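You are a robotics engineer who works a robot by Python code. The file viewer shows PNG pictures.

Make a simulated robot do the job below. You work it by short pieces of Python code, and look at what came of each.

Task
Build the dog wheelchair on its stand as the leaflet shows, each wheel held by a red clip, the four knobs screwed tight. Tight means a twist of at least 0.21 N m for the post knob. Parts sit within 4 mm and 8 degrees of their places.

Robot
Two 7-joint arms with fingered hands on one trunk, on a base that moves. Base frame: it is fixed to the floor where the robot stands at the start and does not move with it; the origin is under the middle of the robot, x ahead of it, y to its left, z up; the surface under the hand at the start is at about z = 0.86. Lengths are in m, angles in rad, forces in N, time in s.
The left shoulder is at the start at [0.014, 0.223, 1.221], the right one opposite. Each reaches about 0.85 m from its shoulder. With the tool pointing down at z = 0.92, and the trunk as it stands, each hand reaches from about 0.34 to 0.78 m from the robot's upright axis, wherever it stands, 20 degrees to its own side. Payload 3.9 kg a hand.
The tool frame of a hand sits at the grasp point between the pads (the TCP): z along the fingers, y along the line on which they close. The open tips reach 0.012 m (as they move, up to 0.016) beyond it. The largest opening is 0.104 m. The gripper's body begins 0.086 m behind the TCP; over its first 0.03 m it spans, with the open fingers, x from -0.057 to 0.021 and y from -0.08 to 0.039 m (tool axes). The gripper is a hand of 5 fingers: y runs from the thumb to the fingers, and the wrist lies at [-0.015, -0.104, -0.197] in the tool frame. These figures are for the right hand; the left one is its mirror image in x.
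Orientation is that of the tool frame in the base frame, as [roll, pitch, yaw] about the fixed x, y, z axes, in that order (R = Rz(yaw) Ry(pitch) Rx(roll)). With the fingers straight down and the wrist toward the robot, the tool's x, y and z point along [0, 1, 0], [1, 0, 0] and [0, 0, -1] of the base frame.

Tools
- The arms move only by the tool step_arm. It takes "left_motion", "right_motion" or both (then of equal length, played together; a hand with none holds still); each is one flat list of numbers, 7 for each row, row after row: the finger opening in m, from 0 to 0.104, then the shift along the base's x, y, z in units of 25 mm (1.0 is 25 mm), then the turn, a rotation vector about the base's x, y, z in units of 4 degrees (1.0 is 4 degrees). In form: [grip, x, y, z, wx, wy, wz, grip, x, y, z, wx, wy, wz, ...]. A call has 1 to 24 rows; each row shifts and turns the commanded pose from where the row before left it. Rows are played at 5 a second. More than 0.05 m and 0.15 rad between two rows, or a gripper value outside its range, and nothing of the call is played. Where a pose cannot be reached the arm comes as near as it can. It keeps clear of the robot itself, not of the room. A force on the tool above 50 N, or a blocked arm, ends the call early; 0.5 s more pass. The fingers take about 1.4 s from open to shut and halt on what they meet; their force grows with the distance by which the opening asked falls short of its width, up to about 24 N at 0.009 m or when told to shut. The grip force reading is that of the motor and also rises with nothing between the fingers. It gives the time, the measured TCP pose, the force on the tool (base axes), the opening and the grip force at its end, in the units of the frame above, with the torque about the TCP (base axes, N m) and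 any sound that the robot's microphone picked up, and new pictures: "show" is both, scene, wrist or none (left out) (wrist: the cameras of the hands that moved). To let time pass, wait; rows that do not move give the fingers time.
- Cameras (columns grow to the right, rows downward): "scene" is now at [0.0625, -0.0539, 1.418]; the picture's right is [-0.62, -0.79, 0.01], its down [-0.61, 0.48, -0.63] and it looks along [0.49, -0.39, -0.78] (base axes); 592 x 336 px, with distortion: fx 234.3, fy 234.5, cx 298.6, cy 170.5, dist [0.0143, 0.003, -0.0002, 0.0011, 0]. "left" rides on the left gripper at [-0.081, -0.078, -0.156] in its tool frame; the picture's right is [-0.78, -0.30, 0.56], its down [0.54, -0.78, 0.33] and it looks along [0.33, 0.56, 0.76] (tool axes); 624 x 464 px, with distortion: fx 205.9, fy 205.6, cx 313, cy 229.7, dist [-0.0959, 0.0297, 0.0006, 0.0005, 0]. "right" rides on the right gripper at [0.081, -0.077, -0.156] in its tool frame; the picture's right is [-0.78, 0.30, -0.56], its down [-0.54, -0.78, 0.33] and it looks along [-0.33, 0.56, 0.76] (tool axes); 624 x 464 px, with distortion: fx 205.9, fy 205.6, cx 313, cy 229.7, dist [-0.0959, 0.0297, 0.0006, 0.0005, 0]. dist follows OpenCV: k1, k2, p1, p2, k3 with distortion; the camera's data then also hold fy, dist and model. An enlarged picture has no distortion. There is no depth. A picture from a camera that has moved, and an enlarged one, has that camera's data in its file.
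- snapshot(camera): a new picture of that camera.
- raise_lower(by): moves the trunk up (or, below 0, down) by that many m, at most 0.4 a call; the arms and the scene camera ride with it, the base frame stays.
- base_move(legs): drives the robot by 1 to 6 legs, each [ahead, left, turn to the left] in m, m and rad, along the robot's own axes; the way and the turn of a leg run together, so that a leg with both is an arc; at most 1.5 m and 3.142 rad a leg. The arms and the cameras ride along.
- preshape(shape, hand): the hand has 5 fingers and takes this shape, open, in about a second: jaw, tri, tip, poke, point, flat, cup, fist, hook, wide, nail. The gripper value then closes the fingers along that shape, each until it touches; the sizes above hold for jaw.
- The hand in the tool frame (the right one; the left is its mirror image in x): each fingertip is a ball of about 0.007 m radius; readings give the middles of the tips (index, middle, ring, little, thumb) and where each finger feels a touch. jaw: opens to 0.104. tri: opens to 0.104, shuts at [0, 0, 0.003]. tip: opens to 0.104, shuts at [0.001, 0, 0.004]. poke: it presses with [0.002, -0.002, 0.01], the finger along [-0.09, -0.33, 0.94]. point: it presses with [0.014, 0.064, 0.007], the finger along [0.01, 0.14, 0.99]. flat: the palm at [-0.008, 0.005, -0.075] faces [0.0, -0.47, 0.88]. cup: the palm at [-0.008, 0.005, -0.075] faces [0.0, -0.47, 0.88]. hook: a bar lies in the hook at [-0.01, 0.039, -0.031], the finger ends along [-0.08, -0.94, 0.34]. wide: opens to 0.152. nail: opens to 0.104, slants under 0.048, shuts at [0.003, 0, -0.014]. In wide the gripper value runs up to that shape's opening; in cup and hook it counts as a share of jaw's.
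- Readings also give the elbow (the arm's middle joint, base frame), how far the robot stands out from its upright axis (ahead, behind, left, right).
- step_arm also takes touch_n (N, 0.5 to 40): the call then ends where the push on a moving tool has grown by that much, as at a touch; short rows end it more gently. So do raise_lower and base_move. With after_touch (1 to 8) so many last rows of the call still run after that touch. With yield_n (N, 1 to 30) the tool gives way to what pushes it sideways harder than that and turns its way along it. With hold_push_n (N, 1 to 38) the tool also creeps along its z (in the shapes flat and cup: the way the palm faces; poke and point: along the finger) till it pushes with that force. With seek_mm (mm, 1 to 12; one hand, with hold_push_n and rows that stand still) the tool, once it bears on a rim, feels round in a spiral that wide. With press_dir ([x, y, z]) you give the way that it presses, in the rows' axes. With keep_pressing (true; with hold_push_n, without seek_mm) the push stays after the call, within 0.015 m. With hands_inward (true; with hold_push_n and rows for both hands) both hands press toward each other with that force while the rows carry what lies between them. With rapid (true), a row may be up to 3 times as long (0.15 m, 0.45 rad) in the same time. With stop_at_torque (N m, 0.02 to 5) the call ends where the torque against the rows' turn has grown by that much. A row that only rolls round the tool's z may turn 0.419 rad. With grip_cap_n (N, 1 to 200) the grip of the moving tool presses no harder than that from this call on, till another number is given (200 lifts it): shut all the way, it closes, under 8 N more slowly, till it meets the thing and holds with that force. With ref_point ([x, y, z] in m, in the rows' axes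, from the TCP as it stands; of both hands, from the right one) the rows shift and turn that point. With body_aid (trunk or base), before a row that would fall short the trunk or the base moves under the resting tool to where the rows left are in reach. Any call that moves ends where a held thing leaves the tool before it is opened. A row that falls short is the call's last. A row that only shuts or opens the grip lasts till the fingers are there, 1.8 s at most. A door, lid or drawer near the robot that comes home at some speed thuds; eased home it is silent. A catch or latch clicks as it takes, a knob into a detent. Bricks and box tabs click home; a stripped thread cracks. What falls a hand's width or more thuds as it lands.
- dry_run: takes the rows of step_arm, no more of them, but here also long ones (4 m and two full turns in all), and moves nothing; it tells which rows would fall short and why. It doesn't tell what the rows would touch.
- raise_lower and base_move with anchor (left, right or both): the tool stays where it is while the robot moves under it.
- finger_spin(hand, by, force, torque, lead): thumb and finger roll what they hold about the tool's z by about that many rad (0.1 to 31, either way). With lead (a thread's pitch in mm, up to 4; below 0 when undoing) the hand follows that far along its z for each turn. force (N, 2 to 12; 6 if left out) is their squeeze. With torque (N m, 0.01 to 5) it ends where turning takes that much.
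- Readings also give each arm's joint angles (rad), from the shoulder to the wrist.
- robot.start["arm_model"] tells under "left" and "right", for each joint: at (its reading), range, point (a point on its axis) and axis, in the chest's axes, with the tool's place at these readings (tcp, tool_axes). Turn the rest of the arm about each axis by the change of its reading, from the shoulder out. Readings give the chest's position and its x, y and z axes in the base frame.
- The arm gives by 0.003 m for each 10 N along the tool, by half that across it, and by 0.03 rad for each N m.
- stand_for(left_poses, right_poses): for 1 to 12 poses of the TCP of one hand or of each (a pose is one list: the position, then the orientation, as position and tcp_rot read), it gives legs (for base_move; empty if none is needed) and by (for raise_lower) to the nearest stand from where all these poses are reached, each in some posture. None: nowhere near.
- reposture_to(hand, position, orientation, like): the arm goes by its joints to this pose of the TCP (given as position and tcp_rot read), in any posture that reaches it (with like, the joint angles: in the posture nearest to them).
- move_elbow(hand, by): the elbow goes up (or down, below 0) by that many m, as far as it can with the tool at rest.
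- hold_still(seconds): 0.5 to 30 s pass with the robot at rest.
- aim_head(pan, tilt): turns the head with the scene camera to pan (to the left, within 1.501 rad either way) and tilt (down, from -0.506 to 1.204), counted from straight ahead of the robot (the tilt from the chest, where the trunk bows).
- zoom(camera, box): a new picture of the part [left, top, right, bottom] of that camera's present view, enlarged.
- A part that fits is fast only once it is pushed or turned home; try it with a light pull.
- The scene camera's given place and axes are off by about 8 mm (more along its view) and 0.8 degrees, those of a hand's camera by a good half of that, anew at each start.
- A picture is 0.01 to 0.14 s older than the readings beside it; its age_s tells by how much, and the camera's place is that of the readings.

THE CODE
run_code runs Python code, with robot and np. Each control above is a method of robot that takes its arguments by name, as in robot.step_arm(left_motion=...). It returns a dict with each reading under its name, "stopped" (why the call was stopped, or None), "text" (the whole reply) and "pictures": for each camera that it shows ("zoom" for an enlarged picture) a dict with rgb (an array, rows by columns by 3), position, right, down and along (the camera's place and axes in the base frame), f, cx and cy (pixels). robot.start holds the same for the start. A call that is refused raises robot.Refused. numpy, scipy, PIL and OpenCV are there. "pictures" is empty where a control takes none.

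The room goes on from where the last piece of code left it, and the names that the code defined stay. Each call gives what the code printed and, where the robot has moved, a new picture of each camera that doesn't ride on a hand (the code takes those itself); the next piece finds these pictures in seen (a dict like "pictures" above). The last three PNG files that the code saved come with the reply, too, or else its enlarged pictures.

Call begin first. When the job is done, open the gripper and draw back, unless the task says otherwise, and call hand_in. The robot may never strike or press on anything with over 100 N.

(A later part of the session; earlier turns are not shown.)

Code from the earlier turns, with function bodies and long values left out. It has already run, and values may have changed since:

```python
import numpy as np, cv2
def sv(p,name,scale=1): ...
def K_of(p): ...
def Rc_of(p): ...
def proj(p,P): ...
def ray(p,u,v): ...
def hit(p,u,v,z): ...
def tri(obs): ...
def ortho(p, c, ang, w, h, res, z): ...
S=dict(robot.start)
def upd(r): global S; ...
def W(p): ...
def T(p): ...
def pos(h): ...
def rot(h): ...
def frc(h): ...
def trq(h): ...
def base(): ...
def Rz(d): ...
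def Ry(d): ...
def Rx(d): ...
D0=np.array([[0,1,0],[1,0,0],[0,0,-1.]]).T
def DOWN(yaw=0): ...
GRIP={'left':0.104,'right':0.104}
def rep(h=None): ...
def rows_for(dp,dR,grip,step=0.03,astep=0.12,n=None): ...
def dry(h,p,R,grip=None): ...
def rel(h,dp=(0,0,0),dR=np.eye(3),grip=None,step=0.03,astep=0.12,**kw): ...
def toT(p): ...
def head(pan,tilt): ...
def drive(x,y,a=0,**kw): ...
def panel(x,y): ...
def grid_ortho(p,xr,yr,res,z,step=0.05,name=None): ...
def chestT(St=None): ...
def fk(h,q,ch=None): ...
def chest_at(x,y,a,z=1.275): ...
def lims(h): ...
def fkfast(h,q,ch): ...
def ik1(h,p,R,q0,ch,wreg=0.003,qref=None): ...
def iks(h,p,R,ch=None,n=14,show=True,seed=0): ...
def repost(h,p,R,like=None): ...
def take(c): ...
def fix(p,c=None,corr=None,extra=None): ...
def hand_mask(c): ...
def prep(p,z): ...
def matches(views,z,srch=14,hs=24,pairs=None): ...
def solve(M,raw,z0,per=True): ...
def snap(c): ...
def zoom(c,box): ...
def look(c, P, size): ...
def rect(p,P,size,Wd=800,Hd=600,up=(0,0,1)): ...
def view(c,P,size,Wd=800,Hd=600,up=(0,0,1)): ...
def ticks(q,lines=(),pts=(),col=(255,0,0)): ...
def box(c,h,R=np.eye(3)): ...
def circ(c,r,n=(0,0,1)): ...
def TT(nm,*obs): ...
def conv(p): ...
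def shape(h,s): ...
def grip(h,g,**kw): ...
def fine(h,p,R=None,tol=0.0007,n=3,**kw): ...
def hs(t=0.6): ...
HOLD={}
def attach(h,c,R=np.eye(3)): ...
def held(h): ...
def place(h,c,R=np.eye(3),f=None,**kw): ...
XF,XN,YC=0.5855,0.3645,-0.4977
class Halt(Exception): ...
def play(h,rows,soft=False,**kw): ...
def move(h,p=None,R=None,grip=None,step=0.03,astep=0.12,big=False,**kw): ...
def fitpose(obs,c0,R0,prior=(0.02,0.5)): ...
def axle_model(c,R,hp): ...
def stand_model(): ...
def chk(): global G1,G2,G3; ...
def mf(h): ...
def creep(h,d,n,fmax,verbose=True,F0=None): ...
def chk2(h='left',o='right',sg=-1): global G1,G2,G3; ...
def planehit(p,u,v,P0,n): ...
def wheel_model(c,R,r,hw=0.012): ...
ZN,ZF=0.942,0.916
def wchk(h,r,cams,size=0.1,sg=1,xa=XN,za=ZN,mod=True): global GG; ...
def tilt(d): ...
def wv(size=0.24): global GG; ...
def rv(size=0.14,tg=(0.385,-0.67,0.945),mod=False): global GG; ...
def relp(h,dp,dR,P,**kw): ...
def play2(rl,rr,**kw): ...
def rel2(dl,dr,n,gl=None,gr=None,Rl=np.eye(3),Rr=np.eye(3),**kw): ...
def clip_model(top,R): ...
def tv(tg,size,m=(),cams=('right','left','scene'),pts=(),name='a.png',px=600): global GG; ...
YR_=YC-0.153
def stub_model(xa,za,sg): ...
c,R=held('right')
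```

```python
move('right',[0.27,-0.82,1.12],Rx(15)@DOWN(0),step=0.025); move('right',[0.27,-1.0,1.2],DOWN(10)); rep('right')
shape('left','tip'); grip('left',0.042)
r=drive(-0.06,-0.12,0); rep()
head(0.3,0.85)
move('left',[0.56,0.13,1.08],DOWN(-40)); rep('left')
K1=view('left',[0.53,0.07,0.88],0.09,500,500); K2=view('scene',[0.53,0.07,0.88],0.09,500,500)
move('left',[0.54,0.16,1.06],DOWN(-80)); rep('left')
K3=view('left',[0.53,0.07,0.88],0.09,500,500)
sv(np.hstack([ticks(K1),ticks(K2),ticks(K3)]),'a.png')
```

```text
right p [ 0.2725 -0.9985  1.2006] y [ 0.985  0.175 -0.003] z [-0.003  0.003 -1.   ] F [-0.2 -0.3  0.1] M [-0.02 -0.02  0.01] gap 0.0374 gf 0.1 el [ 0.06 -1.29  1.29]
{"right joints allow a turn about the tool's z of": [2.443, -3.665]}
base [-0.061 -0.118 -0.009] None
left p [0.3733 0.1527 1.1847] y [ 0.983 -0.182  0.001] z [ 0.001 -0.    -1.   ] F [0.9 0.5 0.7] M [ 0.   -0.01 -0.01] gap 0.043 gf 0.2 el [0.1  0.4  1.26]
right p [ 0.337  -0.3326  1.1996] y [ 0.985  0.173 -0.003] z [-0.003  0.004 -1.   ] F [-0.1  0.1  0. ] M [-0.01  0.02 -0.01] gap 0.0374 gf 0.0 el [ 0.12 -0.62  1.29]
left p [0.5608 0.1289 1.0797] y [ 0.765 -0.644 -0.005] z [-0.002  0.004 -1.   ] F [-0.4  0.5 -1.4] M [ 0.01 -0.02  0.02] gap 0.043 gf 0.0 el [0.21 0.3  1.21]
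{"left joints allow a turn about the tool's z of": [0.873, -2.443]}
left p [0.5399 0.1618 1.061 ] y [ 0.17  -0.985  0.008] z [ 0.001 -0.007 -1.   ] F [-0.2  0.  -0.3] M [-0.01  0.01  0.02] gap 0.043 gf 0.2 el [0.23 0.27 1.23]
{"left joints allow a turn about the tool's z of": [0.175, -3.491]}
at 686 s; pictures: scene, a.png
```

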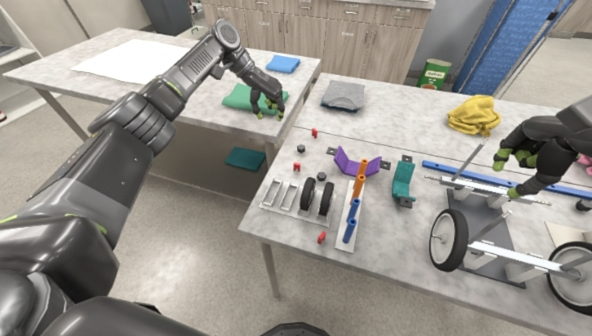

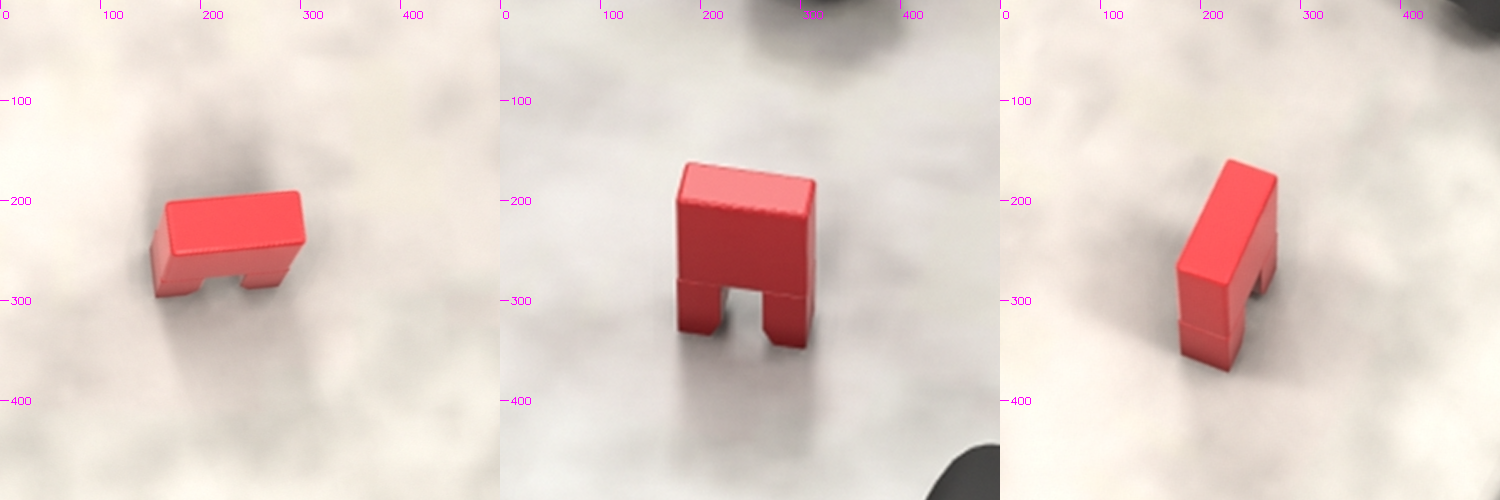

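```python
a=TT('nl',(K1,171,256),(K2,176,199),(K3,229,284)); b=TT('nr',(K1,307,242),(K2,808,215) if False else (K2,308,215),(K3,278,175))
c=TT('fr',(K1,299,190),(K2,316,180),(K3,228,158)); d=TT('fl',(K1,165,203),(K2,187,162),(K3,176,267))
cB=(a+b+c+d)/4; w=(b-a+c-d)/2; yB=np.degrees(np.arctan2(w[1],w[0])); print(cB,yB)
for lean in (30,):
  R=Rz(yB)@Rx(-lean)@D0
  for ch in [(0.03,-0.10,0,1.2),(0.0,-0.05,-30,1.2),(0.03,0.0,-30,1.275)]:
    print(lean,ch); o=iks('left',cB-[0,0,0.008],R,ch=chest_at(*ch),n=8)
```

```text
nl [0.5263 0.0839 0.8927] [9.3 6.6 2.7]
nr [0.5297 0.0603 0.8923] [8.  6.9 1.1]
fr [0.5392 0.0615 0.8916] [8.  5.6 2.5]
fl [0.5361 0.085  0.8919] [9.1 6.7 2.5]
[0.53279082 0.07268003 0.89213786] -82.13818930586187
30 (0.03, -0.1, 0, 1.2)
m 0.28 [ 1.13  0.36 -0.92  0.65 -1.41  1.73  2.1 ] el [0.33 0.23 1.08] wr [0.63 0.19 1.05]
m 0.22 [ 1.09  0.33 -0.74  0.65 -1.58  1.78  2.1 ] el [0.33 0.22 1.07] wr [0.63 0.19 1.05]
m 0.22 [ 1.08  0.32 -0.73  0.65 -1.59  1.79  2.1 ] el [0.33 0.22 1.07] wr [0.63 0.19 1.05]
m 0.09 [ 1.56  0.31 -2.47  0.65 -0.02  1.43  1.76] el [0.36 0.21 1.18] wr [0.63 0.19 1.05]
30 (0.0, -0.05, -30, 1.2)
m 0.54 [ 0.62  1.07 -0.62  1.27 -1.16  1.47  2.35] el [0.36 0.33 1.07] wr [0.63 0.19 1.05]
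m 0.43 [ 0.52  0.98 -0.39  1.27 -1.31  1.57  2.38] el [0.35 0.32 1.05] wr [0.63 0.19 1.05]
m 0.10 [ 1.78  1.09 -2.46  1.27 -0.27  1.09  1.91] el [0.41 0.3  1.22] wr [0.63 0.19 1.05]
m 0.00 [ 1.43  0.02  1.88  1.27 -1.26 -2.01 -2.04] el [0.42 0.   1.15] wr [0.63 0.19 1.05]
m 0.00 [-1.15  2.38 -0.    1.28 -2.72 -1.11 -1.66] el [0.43 0.22 1.28] wr [0.63 0.19 1.05]
30 (0.03, 0.0, -30, 1.275)
m 0.66 [ 0.53  0.95 -0.66  1.29 -1.25  1.31  2.34] el [0.38 0.36 1.11] wr [0.63 0.19 1.05]
m 0.59 [ 0.44  0.86 -0.45  1.29 -1.4   1.42  2.37] el [0.37 0.34 1.08] wr [0.63 0.19 1.05]
m 0.19 [ 1.55  0.98 -2.38  1.29 -0.2   0.89  1.83] el [0.45 0.32 1.26] wr [0.63 0.19 1.05]
m 0.00 [ 1.18 -0.13  1.74  1.29 -0.93 -2.   -1.95] el [0.4  0.02 1.15] wr [0.63 0.19 1.05]
at 686 s; pictures: none, as the robot has not moved
```

```python
r=drive(0.0,-0.12,0,anchor='left'); rep('left')
def pinch_pose(top,R,depth=0.0085): return np.array([top[0],top[1],0.8925-depth])-R[:,2]*0.003
RB=Rz(yB); RG=RB@D0; pB=pinch_pose(cB,RG)
move('left',pB+[0,0,0.08],RG); fine('left',pB+[0,0,0.03],RG,step=0.012); fine('left',pB,RG,step=0.006,touch_n=3); print(pos('left')-pB)
grip('left',0.032); hs(0.5)
tv(cB-[0,0,0.008],0.07,clip_model(cB,RB),cams=('left','scene'),pts=[pos('left')+rot('left')@np.array(S['left_fingertips'][i]) for i in(0,4)])
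```

```text
base [ 0.003 -0.121 -0.003] None
left p [0.5409 0.1614 1.0604] y [ 0.17  -0.985  0.008] z [ 0.001 -0.007 -1.   ] F [ 0.1 -0.6  0.1] M [-0.01 -0.   -0.02] gap 0.043 gf 0.0 el [0.25 0.33 1.2 ]
[ 0.00023627  0.00128107 -0.0005    ]
at 697 s; pictures: scene, a.png
```

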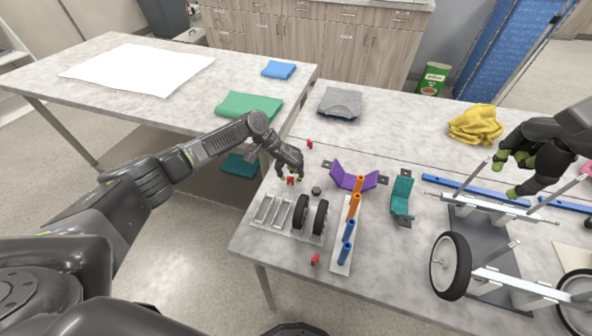

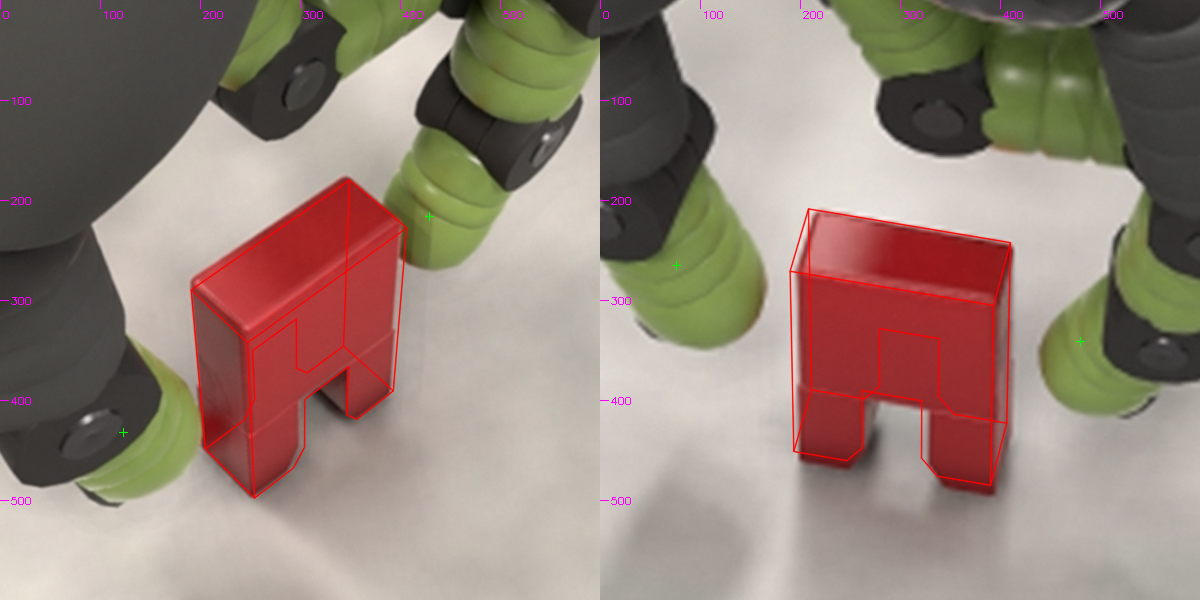

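```python
grip('left',0.010); hs(0.6); rep('left'); attach('left',[cB[0],cB[1],0.8925],RB); z0=pos('left')[2]
rel('left',[0,0,0.02],step=0.006)
place('left',[0.53,0.045,0.9125],step=0.01,astep=0.1)
place('left',[0.53,0.045,0.897],step=0.005,f=fine); creep('left',[0,0,-0.0015],6,0.8); cB2,RB2=held('left'); print(cB2)
grip('left',0.04); hs(0.5)
rel('left',[0,0,0.015],step=0.005)
RG=RB2@Rx(-32)@D0; pB=pinch_pose(cB2,RG)
move('left',pB+[0,0,0.015],RG,astep=0.08); fine('left',pB,RG,step=0.005,touch_n=3); print(pos('left')-pB); rep('left')
grip('left',0.032); hs(0.5)
cB2[2]=0.8925
tv(cB2-[0,0,0.008],0.07,clip_model(cB2,RB2),cams=('left','scene'),pts=[pos('left')+rot('left')@np.array(S['left_fingertips'][i]) for i in(0,4)])
```

```text
left p [0.5328 0.074  0.8863] y [ 0.145 -0.99  -0.001] z [ 0.007  0.002 -1.   ] F [ 0.7 -0.2  1. ] M [0.02 0.01 0.  ] gap 0.0205 gf 24.4 el [0.25 0.28 1.12]
{'left_mean force': [0.12, -0.07, -0.01], 'left_touch': [[-0.0013, 0.0122, 0.0032], None, None, None, [-0.0003, -0.0119, 0.0022]], 'right_mean force': [-0.03, -0.05, 0.05]}
[0.5288 0.0457 0.8896] [-0.  -0.1 -0.2] [-0.02  0.02  0.02] 
[0.5286 0.0456 0.8885] [-0.  -0.   0.1] [ 0.03 -0.01  0.  ] 
[0.5299 0.0456 0.8865] [-0.   0.7  0.8] [-0.01 -0.   -0.02] 
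[0.5296 0.0456 0.8863] [ 0.4 -0.   2. ] [ 0.02 -0.03  0.  ] 
[0.53093488 0.04539742 0.89249891]
[-0.00194163 -0.0016068   0.00134794]
left p [0.529  0.0454 0.8879] y [ 1.    -0.001  0.001] z [-0.    -0.528 -0.849] F [-0.4  0.2  0.9] M [-0.03 -0.    0.02] gap 0.0412 gf 0.1 el [0.16 0.32 1.07]
{"left joints allow a turn about the tool's z of": [0.175, -2.618]}
at 719 s; pictures: scene, a.png
```

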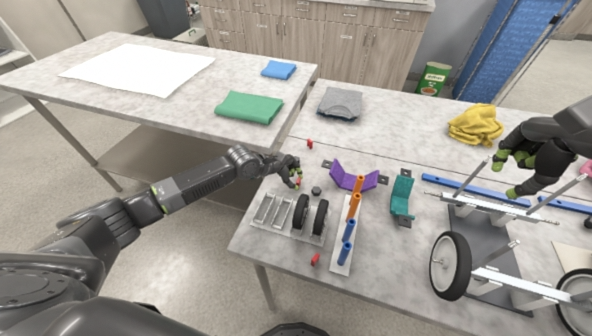

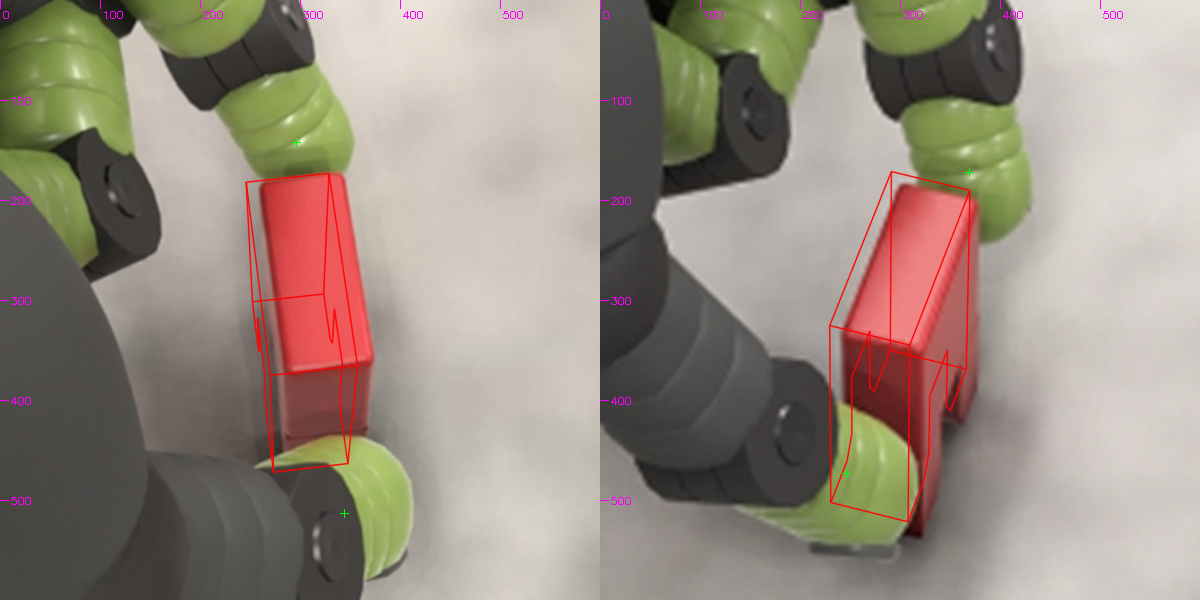

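```python
grip('left',0.010); hs(0.6); rep('left'); attach('left',cB2+[-0.001,-0.0017,0],RB2)
rel('left',[0,0,0.06],step=0.01); place('left',[0.42,0.02,1.10],step=0.025); rep('left')
r=drive(-0.12,-0.12,0); r=drive(-0.12,-0.25,0); rep()
YL_=YC+0.153
place('left',[0.35,-0.26,1.09],step=0.025); place('left',[XN+0.001,YL_+0.008,1.03],step=0.015); place('left',[XN+0.001,YL_+0.003,ZN+0.05],step=0.008,touch_n=2.5); hs(0.5); rep('left'); print(S['left_joint angles'])
move('right',[0.28,-0.52,1.2],DOWN(40))
head(-0.15,0.9)
c,R=held('left'); tv([XN,YL_,ZN+0.02],0.09,clip_model(c,R)+stub_model(XN+0.001,ZN,1),cams=('left','scene'),px=700)
```

```text
left p [0.5291 0.0454 0.888 ] y [ 1.    -0.001  0.001] z [-0.    -0.528 -0.849] F [0.2 0.6 0.6] M [-0.04 -0.01  0.01] gap 0.0205 gf 24.2 el [0.16 0.32 1.07]
{'left_mean force': [0.05, -0.45, -0.21], 'left_touch': [[0.0006, 0.012, 0.0038], None, None, None, [-0.0001, -0.0116, 0.0024]], 'right_mean force': [0.35, 0.01, -0.25]}
left p [0.4202 0.0229 1.0956] y [ 1.    -0.001  0.001] z [ 0.001 -0.529 -0.848] F [-0.   0.9  0.1] M [-0.03  0.04  0.01] gap 0.0204 gf 23.7 el [0.16 0.37 1.15]
{'left_touch': [[-0.0007, 0.0124, 0.0027], None, None, None, [-0.0003, -0.0125, 0.0018]], "left joints allow a turn about the tool's z of": [3.84, -1.92]}
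base [-0.117 -0.114 -0.003] None
base [-0.121 -0.252 -0.014] None
left p [ 0.2955 -0.1142  1.0968] y [ 1.    -0.003  0.002] z [ 0.    -0.526 -0.85 ] F [-0.5  0.4 -0.8] M [ 0.    0.04 -0.02] gap 0.0206 gf 23.8 el [0.03 0.24 1.15]
right p [ 0.2719 -0.4706  1.2004] y [ 0.985  0.17  -0.002] z [-0.002  0.004 -1.   ] F [ 0.6 -0.5  0.1] M [-0.01  0.04  0.  ] gap 0.0374 gf 0.0 el [ 0.05 -0.76  1.29]
{'left_touch': [[-0.0001, 0.0128, 0.0027], None, None, None, [-0.0004, -0.011, 0.0021]]}
left p [ 0.3637 -0.3409  0.9857] y [ 1.    -0.006  0.006] z [ 0.001 -0.53  -0.848] F [-0.  -0.2  0. ] M [-0.02 -0.02  0.02] gap 0.0199 gf 24.2 el [0.13 0.04 1.06]
{'left_mean force': [0.04, 0.24, 0.27], 'left_touch': [[-0.0001, 0.0133, 0.0033], None, None, None, [-0.0008, -0.011, 0.0019]], 'right_mean force': [0.0, 0.18, -0.32]}
[0.799, 0.274, -1.044, 1.752, 0.422, -1.175, 1.365]
at 740 s; pictures: scene, a.png
```

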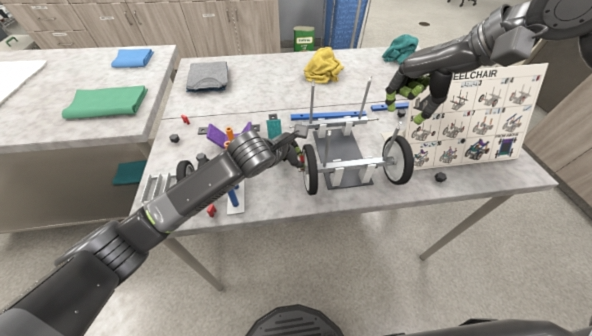

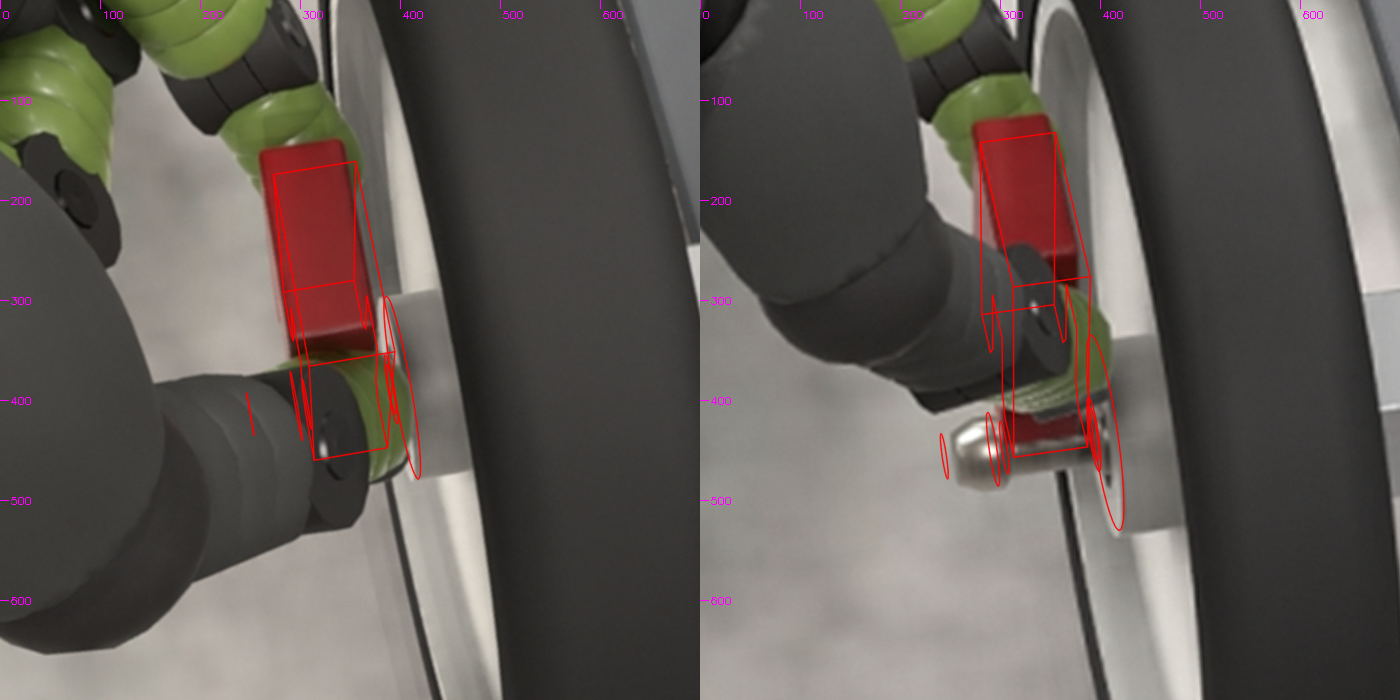

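```python
c,R=held('left'); attach('left',c+[0.0026,0.0016,0],R); print(HOLD['left'][0])
YL_=YC+0.1523
place('left',[XN+0.0015,YL_,ZN+0.041],step=0.003,touch_n=2.5,f=fine); hs(0.5); print(held('left')[0],mf('left'))
c,R=held('left'); tv([XN,YL_,ZN+0.01],0.06,clip_model(c,R)+stub_model(XN+0.001,ZN,1),cams=('left','scene'),px=600)
sv(np.hstack([g['rgb'] for g in GG]),'b.png')
```

```text
[-0.00244431  0.003442   -0.00376542]
[ 0.36600549 -0.34605697  0.98378685] [-0.21217348  0.13222107 -0.15      ]
at 743 s; pictures: scene, a.png, b.png
```

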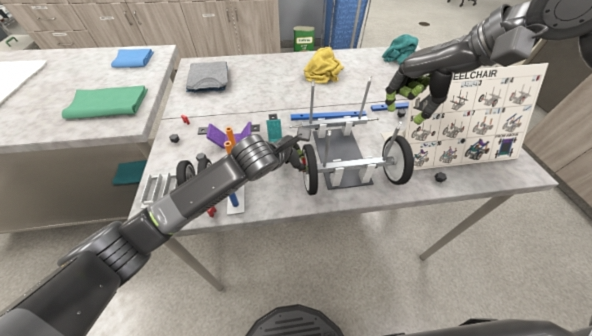

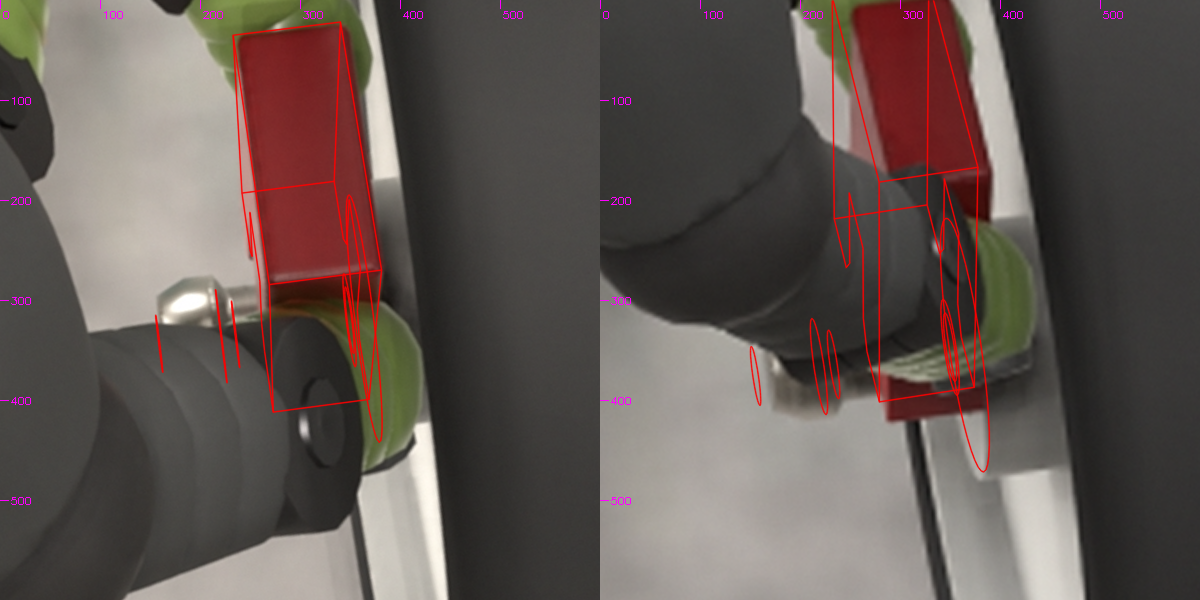

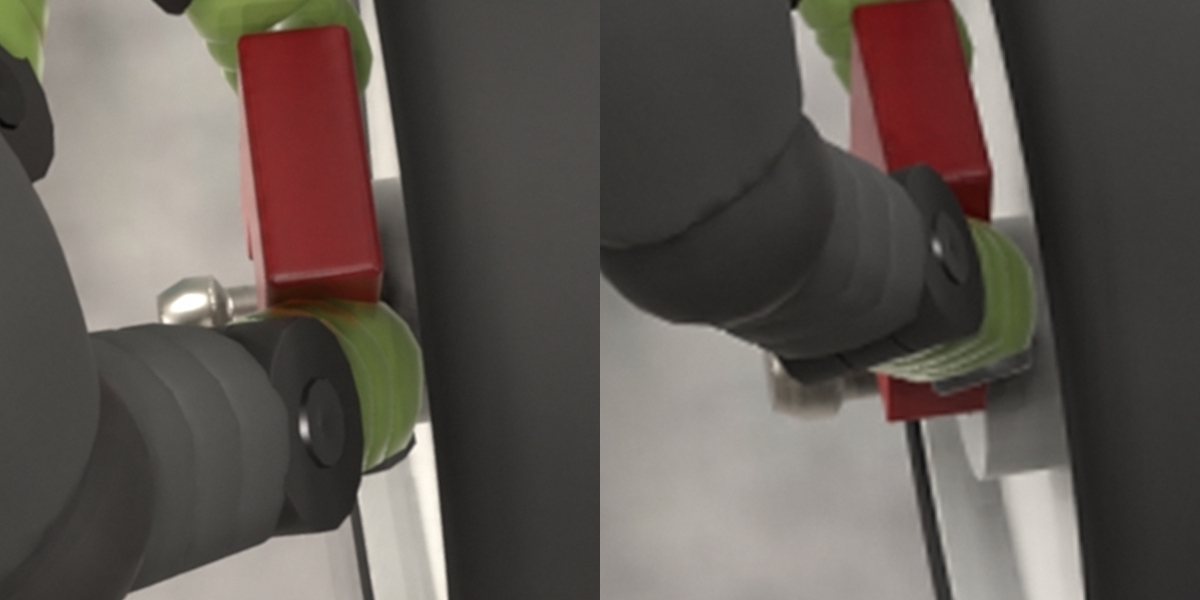

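```python
def press_clip(h,n=12,fmax=4.5):
    for i in range(n):
        r=play(h,rows_for(np.array([0,0,-0.002 if i<6 else -0.0012]),np.eye(3),GRIP[h],n=1)+[[GRIP[h],0,0,0,0,0,0]]*3)
        print(held(h)[0].round(4),mf(h).round(1),r.get('heard',''))
        if r.get('heard') or mf(h)[2]>fmax: break
rel('left',[0.001,0.0013,-0.002],step=0.001); hs(0.5); print(held('left')[0])
press_clip('left')
tv([XN,YL_,ZN+0.01],0.06,cams=('left','scene'),px=600)
```

```text
[ 0.36681957 -0.34455922  0.980187  ]
[ 0.3672 -0.3437  0.9789] [-0.  -0.3 -0.1] 
[ 0.3657 -0.345   0.9768] [0.6 0.1 0.1] 
[ 0.3669 -0.3451  0.9746] [1.1 0.3 1.3] 
[ 0.3673 -0.3442  0.9731] [1.  0.4 2.9] 
[ 0.3676 -0.3457  0.9722] [0.8 1.  4.9]
at 748 s; pictures: scene, a.png
```

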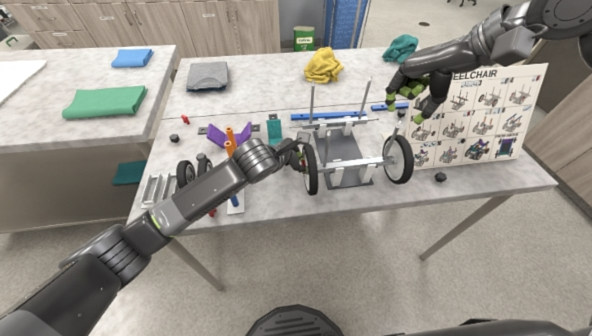

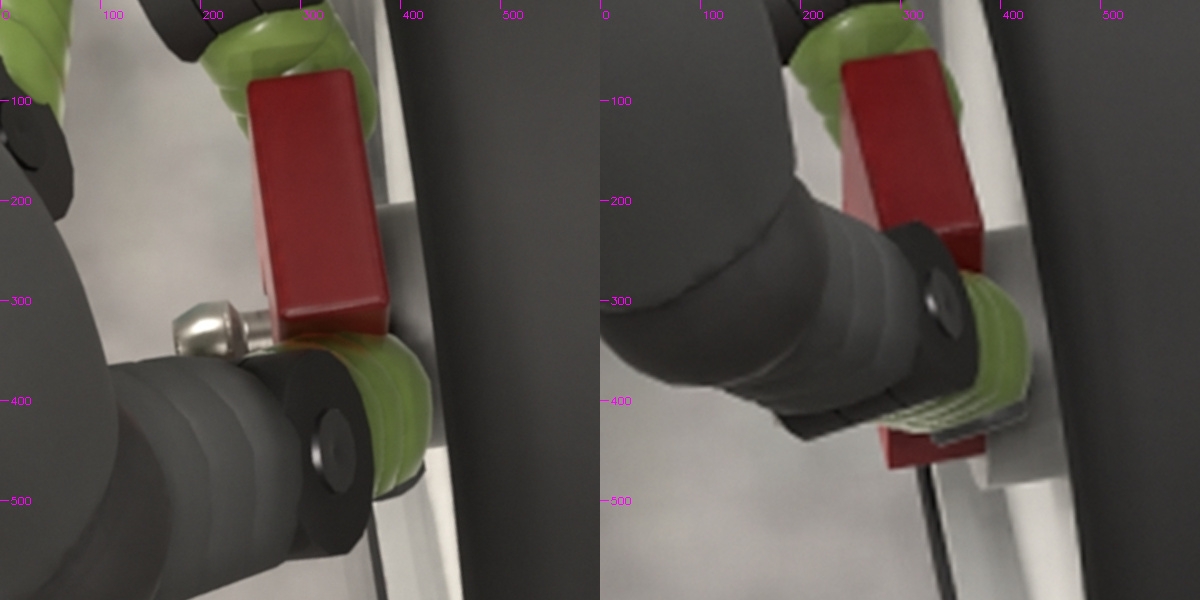

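```python
rel('left',[0,0,0.009],step=0.003); hs(0.5); print(held('left')[0],mf('left'))
rel('left',[0,0.0018,0],step=0.001); hs(0.5); print(held('left')[0])
a=view('left',[XN,YL_,ZN+0.01],0.06,600,600)
press_clip('left',fmax=4.5)
tv([XN,YL_,ZN+0.01],0.06,cams=('left','scene'),px=600); sv(a,'b.png')
```

```text
[ 0.36705171 -0.34544585  0.98028693] [0.09340262 0.22929446 0.26      ]
[ 0.36725513 -0.34375807  0.97958693]
[ 0.3659 -0.3433  0.9777] [-0.1 -0.2 -0. ] 
[ 0.3662 -0.3435  0.9757] [ 0.  -0.   0.1] 
[ 0.3654 -0.3419  0.9738] [ 0.3 -0.3 -0.5] 
[ 0.3667 -0.3428  0.973 ] [ 0.1  0.  -0.2] 
[ 0.3671 -0.3423  0.9696] [ 0.1  0.  -0.1] 
[ 0.3675 -0.3436  0.9691] [ 0.6 -0.1 -0.1] 
[ 0.3659 -0.3419  0.9671] [ 1.6 -0.2  0.4] 
[ 0.3672 -0.3409  0.9669] [ 0.7 -0.1  0. ] 
[ 0.368  -0.3429  0.9654] [-0.   0.2  1. ] 
[ 0.3678 -0.3427  0.9653] [ 1.7 -0.2  3.4] snap
at 760 s; pictures: scene, a.png, b.png
```

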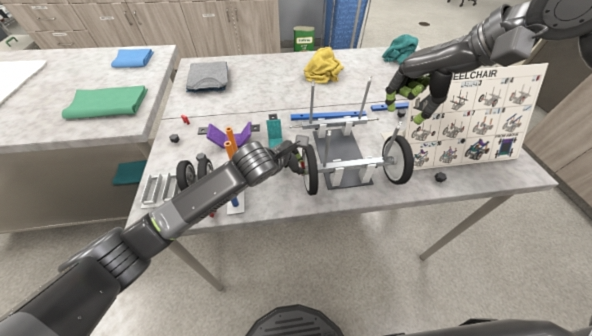

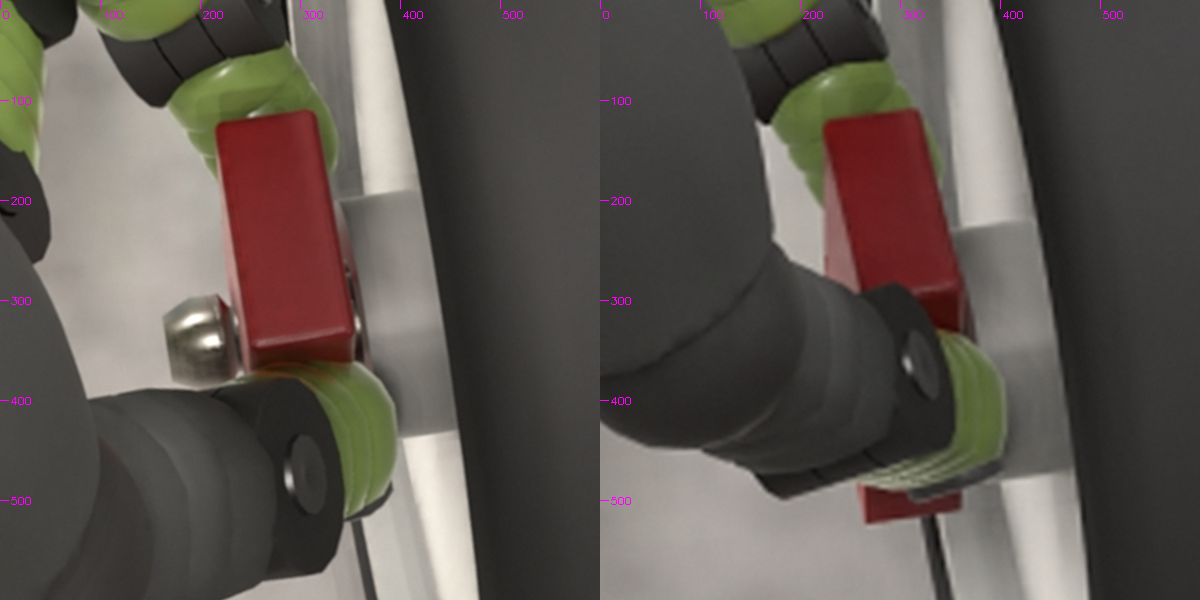

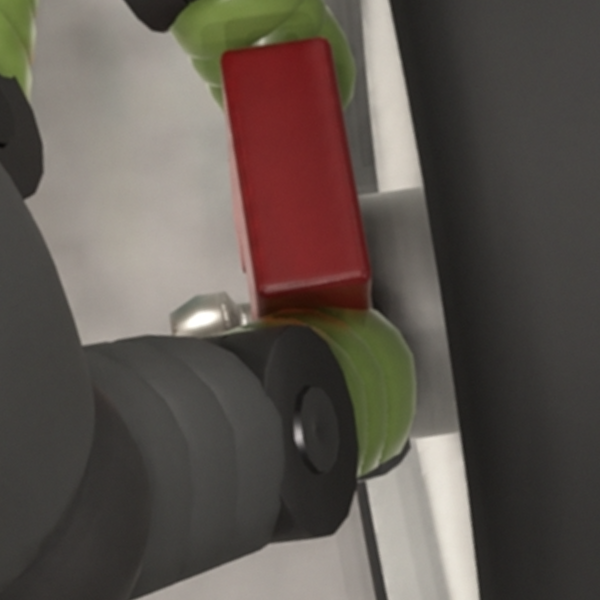

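```python
creep('left',[0,0,0.001],7,1.0)
rel('left',[0,0,-0.001])
grip('left',0.038); hs(0.5)
rel('left',-rot('left')[:,2]*0.02+[0,0.006,0],step=0.006); rel('left',[-0.03,0.02,0.06],step=0.015); rep('left')
m=axle_model([XN+0.001,YC,ZN],np.eye(3),0.149)+axle_model([XF+0.001,YC,ZF],np.eye(3),0.175)
G1=view('left',[XN,YL_,ZN+0.01],0.08,600,600); G2=view('scene',[0.43,YC,0.97],0.5,900,600)
sv(np.hstack([ticks(G1),ticks(G2,m)]),'a.png')
```

```text
[ 0.3643 -0.3425  0.9612] [ 2.3 -0.8  1.4] [-0.02 -0.04 -0.02] 
[ 0.3642 -0.3426  0.9612] [ 3.  -1.3  0.6] [ 0.01 -0.03  0.01] 
[ 0.3642 -0.3425  0.9614] [ 3.3 -1.6 -0.6] [-0.05 -0.07  0.01] 
[ 0.3621 -0.3424  0.9623] [ 1.9 -1.1 -2.4] [ 0.03 -0.04  0.  ] 
left p [ 0.3327 -0.3052  1.0391] y [ 1.     0.006 -0.001] z [ 0.003 -0.532 -0.847] F [-0.1 -0.5  0.7] M [-0.04 -0.01 -0.01] gap 0.0388 gf 0.1 el [0.13 0.07 1.08]
{"left joints allow a turn about the tool's z of": [0.873, -1.92]}
at 769 s; pictures: scene, a.png
```

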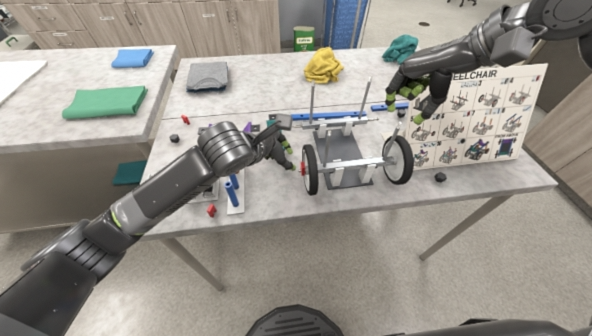

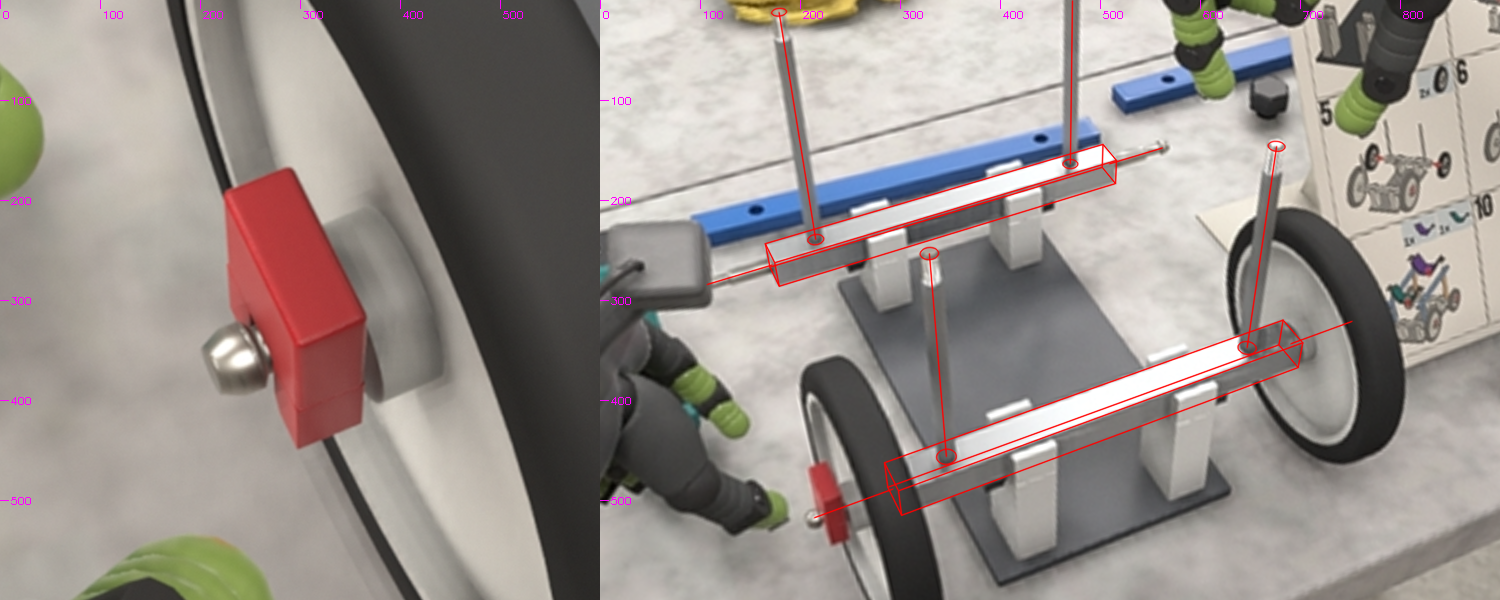

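```python
move('left',[0.36,-0.16,1.10],DOWN(-30)); shape('left','tri'); grip('left',0.042)
move('left',[0.58,-0.16,1.08],DOWN(-60)); rep('left')
T1=view('left',[0.58,-0.30,0.90],0.24); T2=view('scene',[0.58,-0.30,0.90],0.24)
sv(np.hstack([ticks(T1),ticks(T2)]),'a.png')
move('left',[0.42,-0.002,1.06],DOWN(-90)); fine('left',[0.41,-0.002,1.0],DOWN(-90),step=0.012); rep('left')
m=wheel_model([0.41,-0.002,0.913],np.eye(3),0.05)+wheel_model([0.41,-0.059,0.913],np.eye(3),0.05)
tv([0.41,-0.02,0.93],0.18,m,cams=('left','scene'),name='b.png',px=700)
```

```text
left p [ 0.5659 -0.1596  1.082 ] y [ 0.524 -0.852  0.005] z [-0.001 -0.006 -1.   ] F [0.  0.2 0.1] M [-0.01 -0.01 -0.03] gap 0.0424 gf 0.0 el [ 0.22 -0.04  1.27]
{'left hand out of reach, approached as far as the arm can': 'row 8 (row 8: the arm is stretched; short by 0.013 m and 0.035 rad)', "left joints allow a turn about the tool's z of": [0.0, 0.0]}
Traceback (most recent call last):
  File "code102", line 2, in <module>
    move('left',[0.58,-0.16,1.08],DOWN(-60)); rep('left')
    ~~~~^^^^^^^^^^^^^^^^^^^^^^^^^^^^^^^^^^^^
  File "code39", line 18, in move
    r=play(h,rows_for(dp,dR,GRIP[h],step,astep),**kw)
  File "code39", line 8, in play
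    if bad and not soft: rep(h); raise Halt(str(bad))
                                 ^^^^^^^^^^^^^^^^^^^^
Halt: ['left hand out of reach, approached as far as the arm can row 8 (row 8: the arm is stretched; short by 0.013 m and 0.035 rad)']
at 776 s; pictures: scene
```

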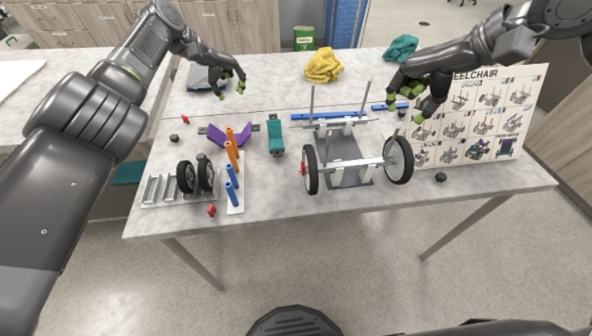

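```python
T1=view('left',[0.58,-0.30,0.90],0.24); T2=view('scene',[0.58,-0.30,0.90],0.24)
sv(np.hstack([ticks(T1),ticks(T2)]),'a.png')
move('left',[0.45,-0.08,1.08],DOWN(-65)); print(S['left_joint angles'])
move('left',[0.41,-0.002,1.05],DOWN(-90)); fine('left',[0.41,-0.002,1.0],DOWN(-90),step=0.012); rep('left');print(S['left_joint angles'])
m=wheel_model([0.41,-0.002,0.913],np.eye(3),0.05)+wheel_model([0.41,-0.059,0.913],np.eye(3),0.05)
tv([0.41,-0.02,0.93],0.18,m,cams=('left','scene'),name='b.png',px=700)
```

```text
[1.19, 0.614, -0.888, 1.3, 1.489, -1.363, -0.602]
left p [ 0.41   -0.0016  1.0005] y [ 0.001 -1.     0.004] z [ 0.002 -0.004 -1.   ] F [0.5 0.5 0. ] M [-0.    0.01  0.  ] gap 0.0424 gf 0.0 el [0.13 0.17 1.17]
{"left joints allow a turn about the tool's z of": [1.571, -4.189]}
[1.065, 0.702, -0.866, 1.136, 1.695, -1.52, -1.271]
at 782 s; pictures: scene, a.png, b.png
```

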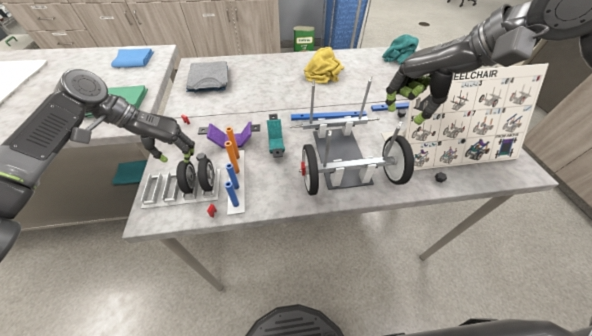

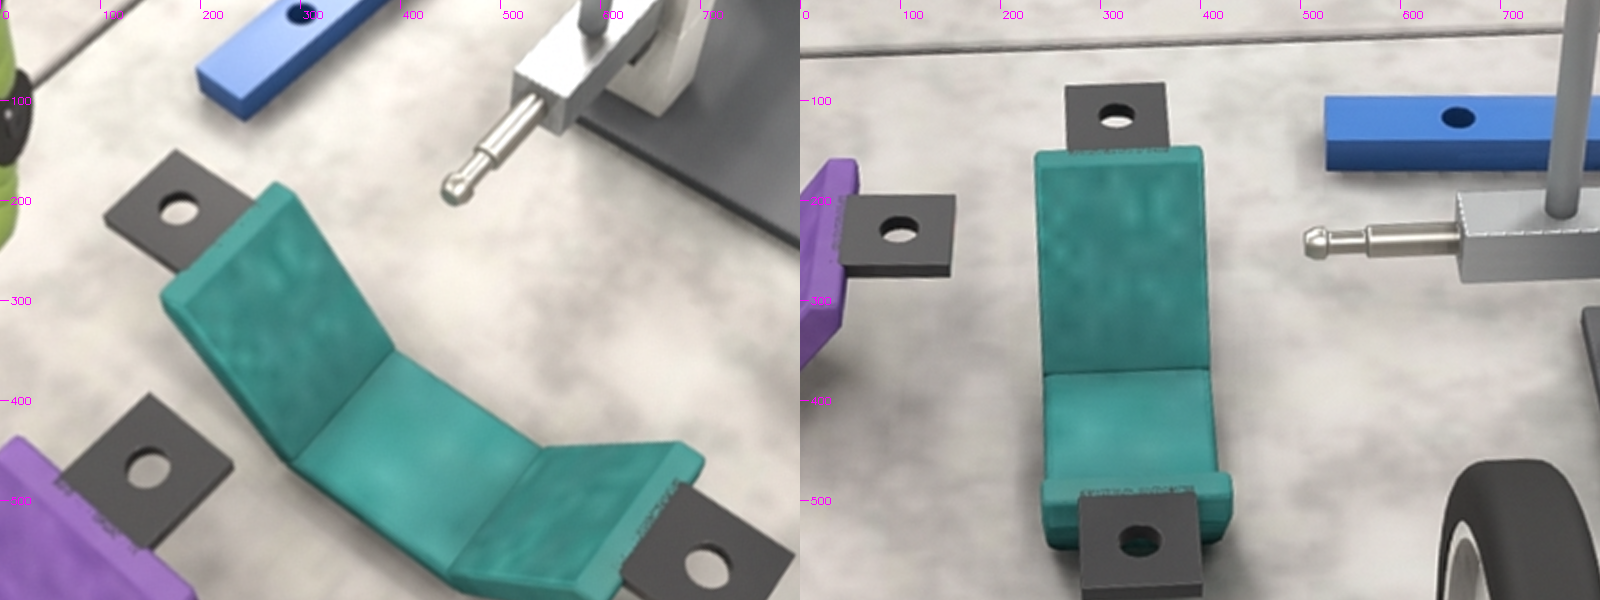

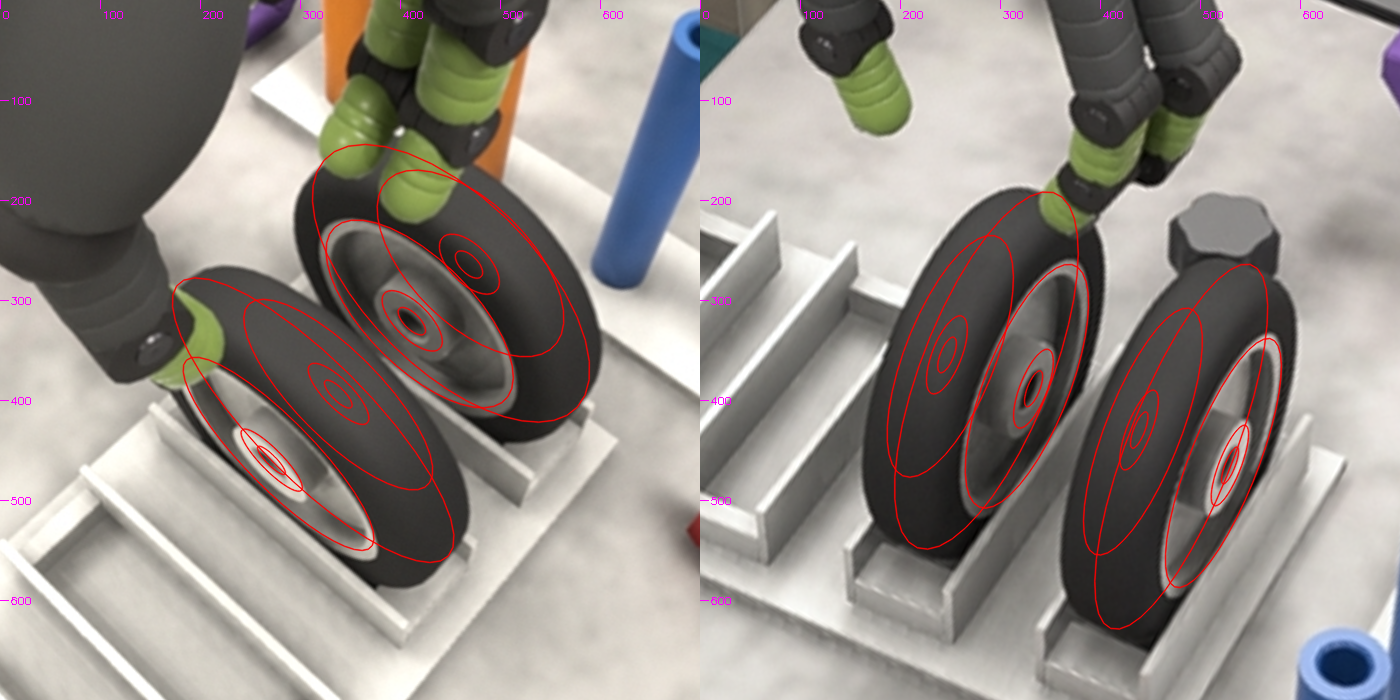

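```python
h1=TT('hole far',(T1,179,208),(T2,316,115)); h2=TT('hole near',(T1,709,566),(T2,341,541))
a=TT('flat far-left',(T1,292,460),(T2,245,376)); b=TT('flat far-right',(T1,394,351),(T2,408,369)); TT('wing far right top',(T1,277,181),(T2,402,146))
TT('purple hole R',(T1,148,468),(T2,99,229)); tipFL=TT('ball',(T1,457,186),(T2,519,242)); TT('rail hole',(T1,302,14),(T2,658,118))
cT=(h1+h2)/2; yT=np.degrees(np.arctan2(*(h1-h2)[[1,0]])); print(cT,yT,np.linalg.norm(h1-h2),np.linalg.norm(a-b))
move('left',[0.42,-0.02,1.10],DOWN(-90)); grip('left',0.07)
r=drive(0.02,-0.33,0); rep()
RG=DOWN(-90+yT)
move('left',[cT[0],cT[1],1.0],RG); fine('left',[cT[0],cT[1],0.93],RG,step=0.015); rep('left')
head(-0.05,0.85)
tv([cT[0],cT[1],0.89],0.2,cams=('left','scene'),pts=[h1,h2,a,b],px=700)
```

```text
hole far [ 0.6445 -0.2766  0.9194] [3.  2.8]
hole near [ 0.4637 -0.2771  0.9199] [5.2 4.9]
flat far-left [ 0.5843 -0.2515  0.8659] [3.2 3.2]
flat far-right [ 0.5833 -0.3014  0.8665] [5.  5.3]
wing far right top [ 0.6287 -0.3025  0.9186] [3.6 3.5]
purple hole R [ 0.5937 -0.2101  0.9197] [4.1 3.6]
ball [ 0.5856 -0.3354  0.9159] [2.2 2.2]
rail hole [ 0.6996 -0.3937  0.869 ] [2.1 2.3]
[ 0.55411117 -0.27686229  0.91965817] 0.1448095786062791 0.18083872333287607 0.04991447157065083
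base [ 0.017 -0.328  0.008] None
left p [ 0.5525 -0.0911  1.0998] y [ 0.016 -1.    -0.007] z [-0.001  0.007 -1.   ] F [-1.3  0.3 -0.7] M [0. 0. 0.] gap 0.0684 gf 0.1 el [0.29 0.08 1.21]
right p [ 0.4191 -0.5909  1.2013] y [ 0.754  0.657 -0.001] z [-0.001  0.    -1.   ] F [ 0.3 -0.2  0.7] M [-0.02 -0.01  0.  ] gap 0.0374 gf 0.1 el [ 0.15 -0.86  1.28]
left p [ 0.5539 -0.2768  0.9289] y [ 0.007 -1.    -0.005] z [ 0.006  0.005 -1.   ] F [-0.4 -0.5  1. ] M [-0.03 -0.04  0.  ] gap 0.0684 gf 0.0 el [ 0.3  -0.02  1.12]
{"left joints allow a turn about the tool's z of": [0.698, -2.967]}
at 793 s; pictures: scene, a.png
```

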